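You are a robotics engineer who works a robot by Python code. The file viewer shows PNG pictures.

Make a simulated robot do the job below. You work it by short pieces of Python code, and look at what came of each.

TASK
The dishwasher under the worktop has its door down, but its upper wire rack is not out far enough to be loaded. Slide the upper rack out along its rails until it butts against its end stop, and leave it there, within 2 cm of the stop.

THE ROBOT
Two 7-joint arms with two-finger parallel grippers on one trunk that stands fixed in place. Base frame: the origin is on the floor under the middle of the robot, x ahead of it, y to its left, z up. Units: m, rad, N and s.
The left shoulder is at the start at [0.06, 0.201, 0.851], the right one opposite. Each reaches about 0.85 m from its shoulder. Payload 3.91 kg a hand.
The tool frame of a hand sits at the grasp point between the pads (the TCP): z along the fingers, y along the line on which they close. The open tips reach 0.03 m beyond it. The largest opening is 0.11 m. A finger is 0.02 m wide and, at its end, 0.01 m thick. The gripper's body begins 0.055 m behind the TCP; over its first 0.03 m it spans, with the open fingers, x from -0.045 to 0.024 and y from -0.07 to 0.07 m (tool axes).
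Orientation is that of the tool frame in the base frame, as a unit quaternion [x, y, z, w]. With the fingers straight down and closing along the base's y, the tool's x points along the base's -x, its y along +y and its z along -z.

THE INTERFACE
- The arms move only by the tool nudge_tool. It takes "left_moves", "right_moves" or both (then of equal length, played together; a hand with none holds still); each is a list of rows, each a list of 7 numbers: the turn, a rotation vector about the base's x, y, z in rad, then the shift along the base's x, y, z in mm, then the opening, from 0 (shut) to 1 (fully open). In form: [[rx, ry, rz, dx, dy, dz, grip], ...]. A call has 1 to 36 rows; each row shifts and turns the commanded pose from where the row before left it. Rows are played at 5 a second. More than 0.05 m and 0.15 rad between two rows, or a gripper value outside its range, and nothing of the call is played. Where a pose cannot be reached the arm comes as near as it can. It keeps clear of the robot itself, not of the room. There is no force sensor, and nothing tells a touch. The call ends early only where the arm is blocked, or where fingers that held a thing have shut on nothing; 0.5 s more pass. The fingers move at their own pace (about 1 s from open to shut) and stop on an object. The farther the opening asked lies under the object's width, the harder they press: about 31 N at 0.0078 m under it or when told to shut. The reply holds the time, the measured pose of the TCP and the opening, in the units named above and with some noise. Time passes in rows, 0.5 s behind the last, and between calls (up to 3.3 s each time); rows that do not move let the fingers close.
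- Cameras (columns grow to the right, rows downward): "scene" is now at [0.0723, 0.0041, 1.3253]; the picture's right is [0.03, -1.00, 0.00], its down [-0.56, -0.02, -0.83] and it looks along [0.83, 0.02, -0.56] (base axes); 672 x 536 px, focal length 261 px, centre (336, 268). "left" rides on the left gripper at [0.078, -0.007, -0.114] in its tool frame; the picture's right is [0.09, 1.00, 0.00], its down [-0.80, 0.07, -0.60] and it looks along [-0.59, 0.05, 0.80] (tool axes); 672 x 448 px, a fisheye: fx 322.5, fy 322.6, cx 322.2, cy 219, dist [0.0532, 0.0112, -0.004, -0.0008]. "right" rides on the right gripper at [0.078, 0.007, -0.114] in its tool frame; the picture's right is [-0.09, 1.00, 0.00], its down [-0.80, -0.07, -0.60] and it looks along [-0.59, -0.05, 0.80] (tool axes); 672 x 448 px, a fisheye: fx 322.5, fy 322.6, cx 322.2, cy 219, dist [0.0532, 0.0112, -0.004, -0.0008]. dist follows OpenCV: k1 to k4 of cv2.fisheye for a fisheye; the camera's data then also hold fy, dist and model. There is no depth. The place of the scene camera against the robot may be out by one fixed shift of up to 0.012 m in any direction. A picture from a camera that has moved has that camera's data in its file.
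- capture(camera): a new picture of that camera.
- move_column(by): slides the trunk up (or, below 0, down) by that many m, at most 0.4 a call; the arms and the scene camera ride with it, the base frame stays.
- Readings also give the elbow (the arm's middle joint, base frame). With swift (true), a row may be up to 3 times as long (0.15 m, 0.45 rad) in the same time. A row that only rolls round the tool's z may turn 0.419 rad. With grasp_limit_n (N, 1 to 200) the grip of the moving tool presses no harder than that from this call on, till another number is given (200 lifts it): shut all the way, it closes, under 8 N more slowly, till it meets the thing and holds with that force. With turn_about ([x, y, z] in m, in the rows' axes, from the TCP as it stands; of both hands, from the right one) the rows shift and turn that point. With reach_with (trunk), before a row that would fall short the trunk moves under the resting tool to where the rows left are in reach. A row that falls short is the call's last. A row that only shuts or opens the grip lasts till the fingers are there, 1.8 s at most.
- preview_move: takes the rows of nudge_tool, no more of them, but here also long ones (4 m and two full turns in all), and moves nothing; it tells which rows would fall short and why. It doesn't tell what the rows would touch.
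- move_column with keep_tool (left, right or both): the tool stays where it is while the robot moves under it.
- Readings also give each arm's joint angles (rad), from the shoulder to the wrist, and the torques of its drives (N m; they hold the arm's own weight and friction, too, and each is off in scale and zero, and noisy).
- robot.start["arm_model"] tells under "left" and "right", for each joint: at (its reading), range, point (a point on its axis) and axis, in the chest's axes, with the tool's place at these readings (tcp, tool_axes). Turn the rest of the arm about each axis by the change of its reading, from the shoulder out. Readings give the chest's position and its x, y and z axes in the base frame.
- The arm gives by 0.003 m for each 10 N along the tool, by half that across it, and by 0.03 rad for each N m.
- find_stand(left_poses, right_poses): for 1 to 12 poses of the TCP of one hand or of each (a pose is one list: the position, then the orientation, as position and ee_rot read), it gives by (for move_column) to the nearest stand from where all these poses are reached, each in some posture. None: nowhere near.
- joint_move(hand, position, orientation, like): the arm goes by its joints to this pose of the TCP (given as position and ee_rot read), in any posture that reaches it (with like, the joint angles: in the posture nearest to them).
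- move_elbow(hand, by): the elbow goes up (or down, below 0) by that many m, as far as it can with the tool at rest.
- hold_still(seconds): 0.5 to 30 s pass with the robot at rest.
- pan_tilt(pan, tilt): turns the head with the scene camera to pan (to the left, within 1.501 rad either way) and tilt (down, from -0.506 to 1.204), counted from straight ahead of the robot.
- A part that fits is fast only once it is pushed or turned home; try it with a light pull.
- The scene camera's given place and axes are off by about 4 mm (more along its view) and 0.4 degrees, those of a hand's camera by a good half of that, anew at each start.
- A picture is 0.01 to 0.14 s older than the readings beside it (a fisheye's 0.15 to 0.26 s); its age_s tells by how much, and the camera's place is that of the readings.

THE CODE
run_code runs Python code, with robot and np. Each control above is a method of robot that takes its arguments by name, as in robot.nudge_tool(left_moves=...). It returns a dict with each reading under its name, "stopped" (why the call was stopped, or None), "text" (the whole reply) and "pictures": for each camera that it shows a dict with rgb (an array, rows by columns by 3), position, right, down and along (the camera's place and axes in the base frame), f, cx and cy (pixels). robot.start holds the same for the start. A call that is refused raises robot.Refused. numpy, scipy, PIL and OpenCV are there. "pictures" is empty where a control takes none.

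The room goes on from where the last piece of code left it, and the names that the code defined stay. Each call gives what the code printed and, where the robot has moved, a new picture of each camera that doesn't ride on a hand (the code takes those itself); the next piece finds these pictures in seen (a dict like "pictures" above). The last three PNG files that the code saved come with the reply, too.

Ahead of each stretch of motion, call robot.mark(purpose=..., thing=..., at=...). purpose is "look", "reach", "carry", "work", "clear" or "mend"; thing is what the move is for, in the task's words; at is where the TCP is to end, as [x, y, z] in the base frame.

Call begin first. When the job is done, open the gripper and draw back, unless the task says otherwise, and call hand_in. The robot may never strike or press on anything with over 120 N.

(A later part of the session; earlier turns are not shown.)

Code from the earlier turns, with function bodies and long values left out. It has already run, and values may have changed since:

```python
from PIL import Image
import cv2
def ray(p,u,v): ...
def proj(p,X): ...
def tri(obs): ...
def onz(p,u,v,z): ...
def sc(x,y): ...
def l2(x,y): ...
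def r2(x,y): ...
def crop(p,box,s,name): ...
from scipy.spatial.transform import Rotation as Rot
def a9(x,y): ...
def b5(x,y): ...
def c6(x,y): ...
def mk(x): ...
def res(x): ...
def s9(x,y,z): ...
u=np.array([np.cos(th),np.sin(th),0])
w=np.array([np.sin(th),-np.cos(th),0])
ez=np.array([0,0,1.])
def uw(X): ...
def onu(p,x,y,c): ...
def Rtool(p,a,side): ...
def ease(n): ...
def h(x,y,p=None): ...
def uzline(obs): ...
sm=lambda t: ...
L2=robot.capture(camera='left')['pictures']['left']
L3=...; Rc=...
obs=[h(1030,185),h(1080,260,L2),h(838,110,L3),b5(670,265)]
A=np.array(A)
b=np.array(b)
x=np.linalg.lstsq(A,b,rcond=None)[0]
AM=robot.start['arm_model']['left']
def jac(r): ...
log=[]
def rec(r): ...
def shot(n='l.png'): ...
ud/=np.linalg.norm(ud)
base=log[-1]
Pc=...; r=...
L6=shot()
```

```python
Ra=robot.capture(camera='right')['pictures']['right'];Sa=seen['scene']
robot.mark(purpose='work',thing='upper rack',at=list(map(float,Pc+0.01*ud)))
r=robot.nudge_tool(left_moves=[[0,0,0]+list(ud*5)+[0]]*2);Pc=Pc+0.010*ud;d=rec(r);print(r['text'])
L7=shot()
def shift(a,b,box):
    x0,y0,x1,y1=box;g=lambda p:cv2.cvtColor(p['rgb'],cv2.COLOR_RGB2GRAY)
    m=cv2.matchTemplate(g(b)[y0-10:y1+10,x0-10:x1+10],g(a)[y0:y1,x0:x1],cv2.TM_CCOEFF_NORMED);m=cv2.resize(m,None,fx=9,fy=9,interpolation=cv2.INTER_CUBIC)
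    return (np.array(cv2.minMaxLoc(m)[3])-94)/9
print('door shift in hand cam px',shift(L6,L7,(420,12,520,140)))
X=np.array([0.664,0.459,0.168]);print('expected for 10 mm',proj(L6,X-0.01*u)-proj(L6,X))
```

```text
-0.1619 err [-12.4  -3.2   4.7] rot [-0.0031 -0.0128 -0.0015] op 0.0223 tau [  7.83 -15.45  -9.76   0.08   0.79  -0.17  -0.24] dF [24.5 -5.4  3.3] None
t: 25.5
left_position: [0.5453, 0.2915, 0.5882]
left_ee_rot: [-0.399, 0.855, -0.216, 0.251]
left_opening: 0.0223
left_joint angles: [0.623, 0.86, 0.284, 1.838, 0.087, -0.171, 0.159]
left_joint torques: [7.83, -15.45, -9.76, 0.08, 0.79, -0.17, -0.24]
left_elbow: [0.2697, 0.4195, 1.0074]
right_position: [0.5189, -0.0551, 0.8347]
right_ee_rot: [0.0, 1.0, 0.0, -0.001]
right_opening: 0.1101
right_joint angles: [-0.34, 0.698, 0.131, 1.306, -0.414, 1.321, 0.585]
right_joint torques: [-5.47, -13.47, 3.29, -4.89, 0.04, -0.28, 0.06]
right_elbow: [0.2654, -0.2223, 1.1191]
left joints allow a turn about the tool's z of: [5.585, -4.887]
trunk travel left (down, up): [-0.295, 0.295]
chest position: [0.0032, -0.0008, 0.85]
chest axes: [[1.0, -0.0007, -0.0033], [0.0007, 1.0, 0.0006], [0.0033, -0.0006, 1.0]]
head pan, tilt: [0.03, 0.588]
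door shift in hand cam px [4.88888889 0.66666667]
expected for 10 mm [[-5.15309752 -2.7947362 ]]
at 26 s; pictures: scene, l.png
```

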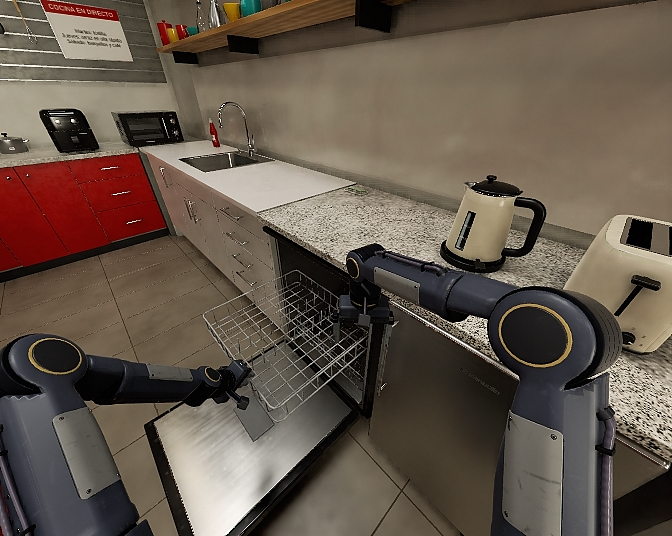

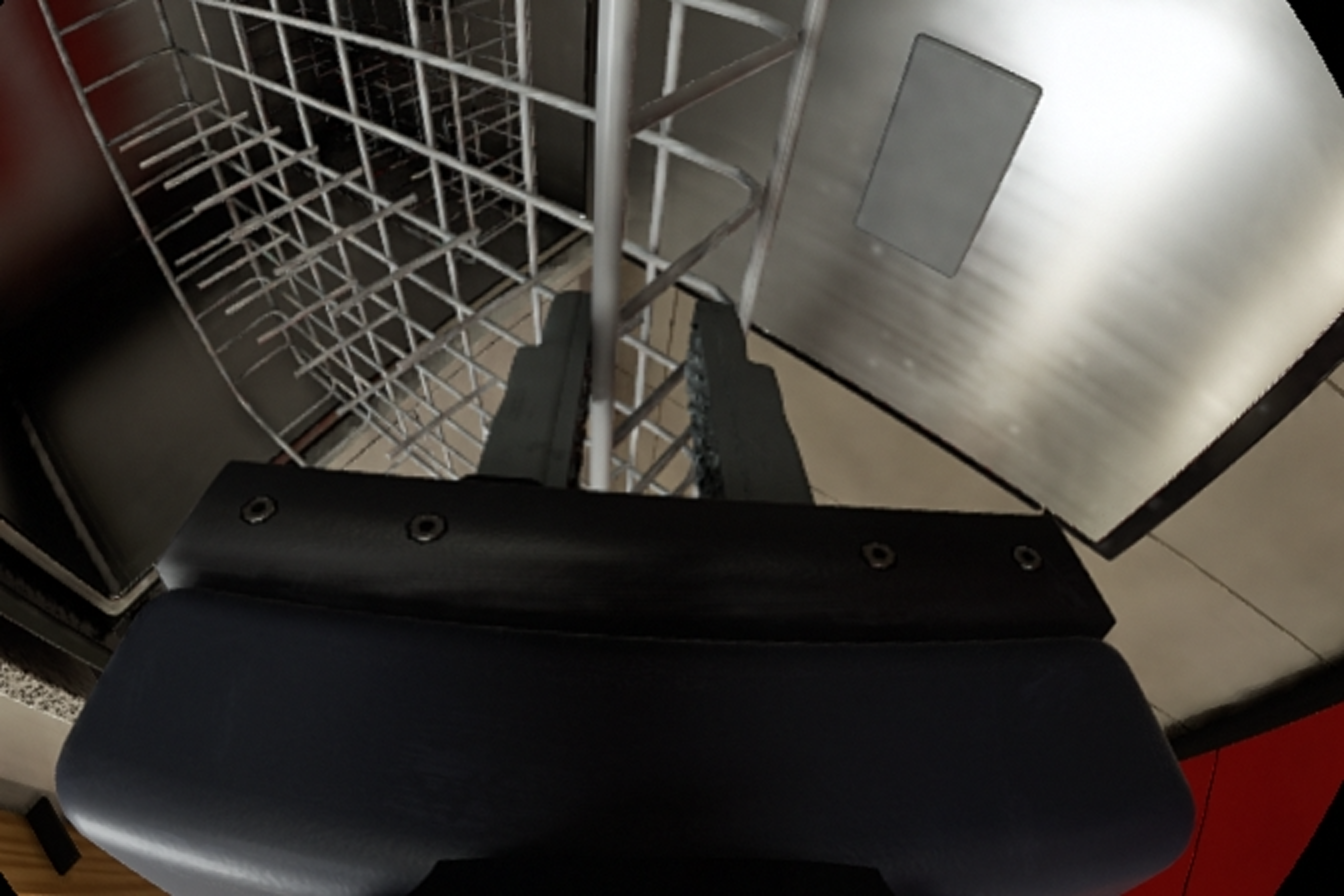

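```python
zc=Rc.as_matrix()[:,2];back=-0.12*zc
print(robot.preview_move(left_moves=[[0,0,0]+list(back*1000)+[.6]])['text'])
robot.mark(purpose='clear',thing='upper rack',at=list(map(float,Pc+back)))
r=robot.nudge_tool(left_moves=[[0,0,0,0,0,0,.6]]);d=rec(r)
L8=shot('a.png')
if d['op']>0.06 and abs(d['err'][0])<4:
    r=robot.nudge_tool(left_moves=[[0,0,0]+list(back*1000*k)+[.6] for k in ease(8)]);Pc=Pc+back;rec(r)
    L9=shot()
    Sb=robot.capture(camera='scene')['pictures']['scene']
    print('rack shift px',shift(Sa,Sb,(198,295,245,335)),shift(Sa,Sb,(275,385,320,425)),'background',shift(Sa,Sb,(170,140,280,200)))
    X=-.186*u+.95*w+.59*ez;print('px per 2 cm',proj(Sb,X-.02*u)-proj(Sb,X))
    Image.fromarray(np.vstack([cv2.resize(p['rgb'][260:430,170:400],None,fx=4,fy=4,interpolation=cv2.INTER_CUBIC) for p in(Sa,Sb)])).save('b.png')
```

```text
every row is in reach
-0.1619 err [ 0.9 -0.8  0.4] rot [ 0.0011 -0.0015  0.0041] op 0.0657 tau [ -6.11 -15.47   3.7   -2.44   0.08  -0.63  -0.07] dF [-29.5   1.3   5. ] None
-0.0981 err [-0.2 -0.1  1.2] rot [ 0.0011 -0.0015  0.0041] op 0.0657 tau [ -4.77 -11.86   3.29  -3.28   0.11  -0.54  -0.04] dF [ -5.3   6.  -12. ] None
rack shift px [0.11111111 0.        ] [0.11111111 0.        ] background [0.22222222 0.        ]
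px per 2 cm [[ 5.05869067 -2.41571973]]
at 29 s; pictures: scene, a.png, l.png, b.png
```

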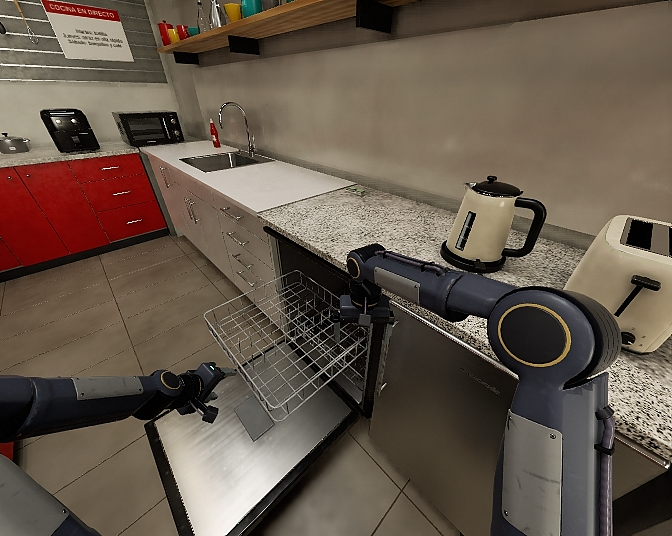

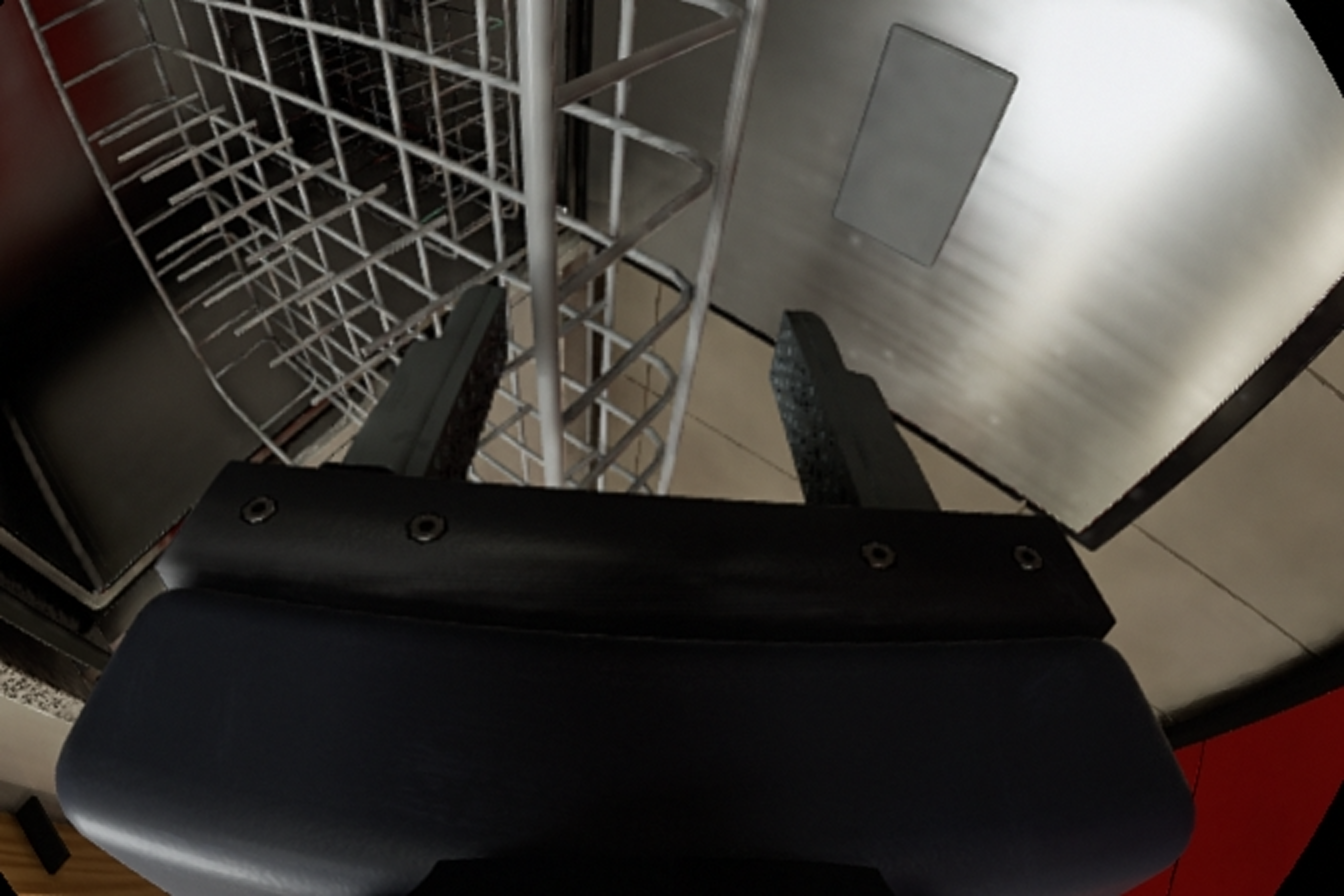

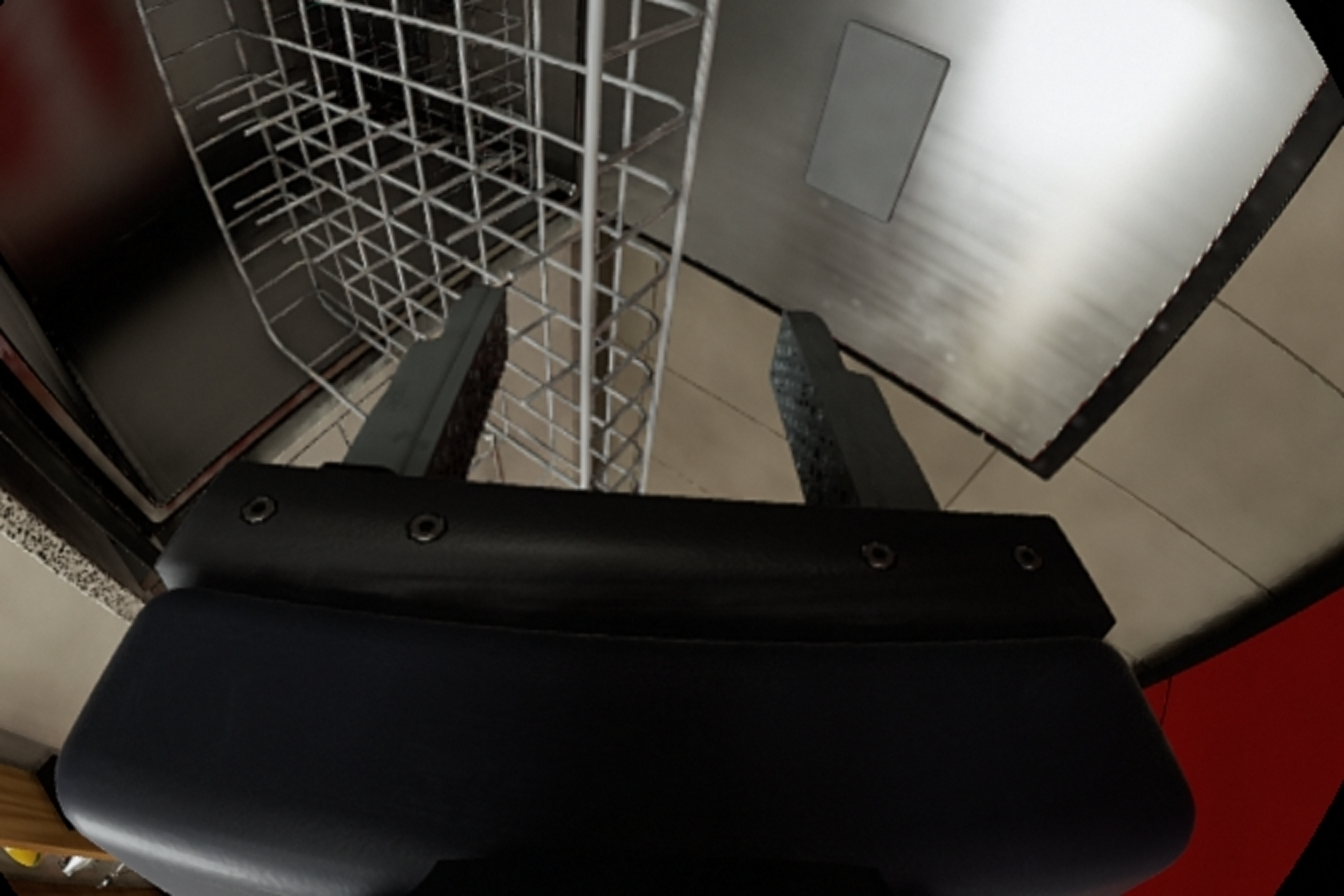

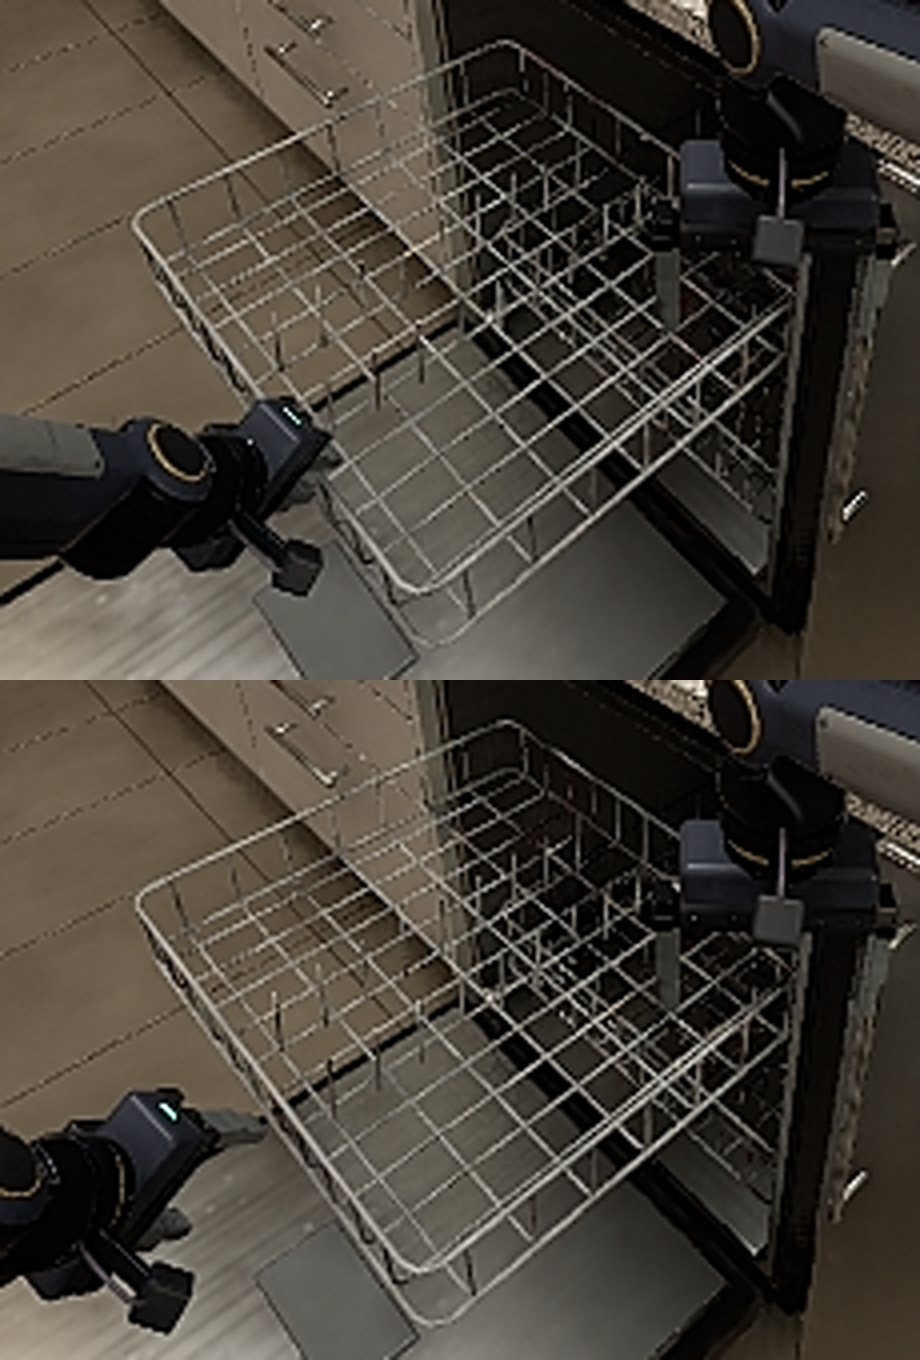

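Request:
hand_in()

```text
Handed in.
```

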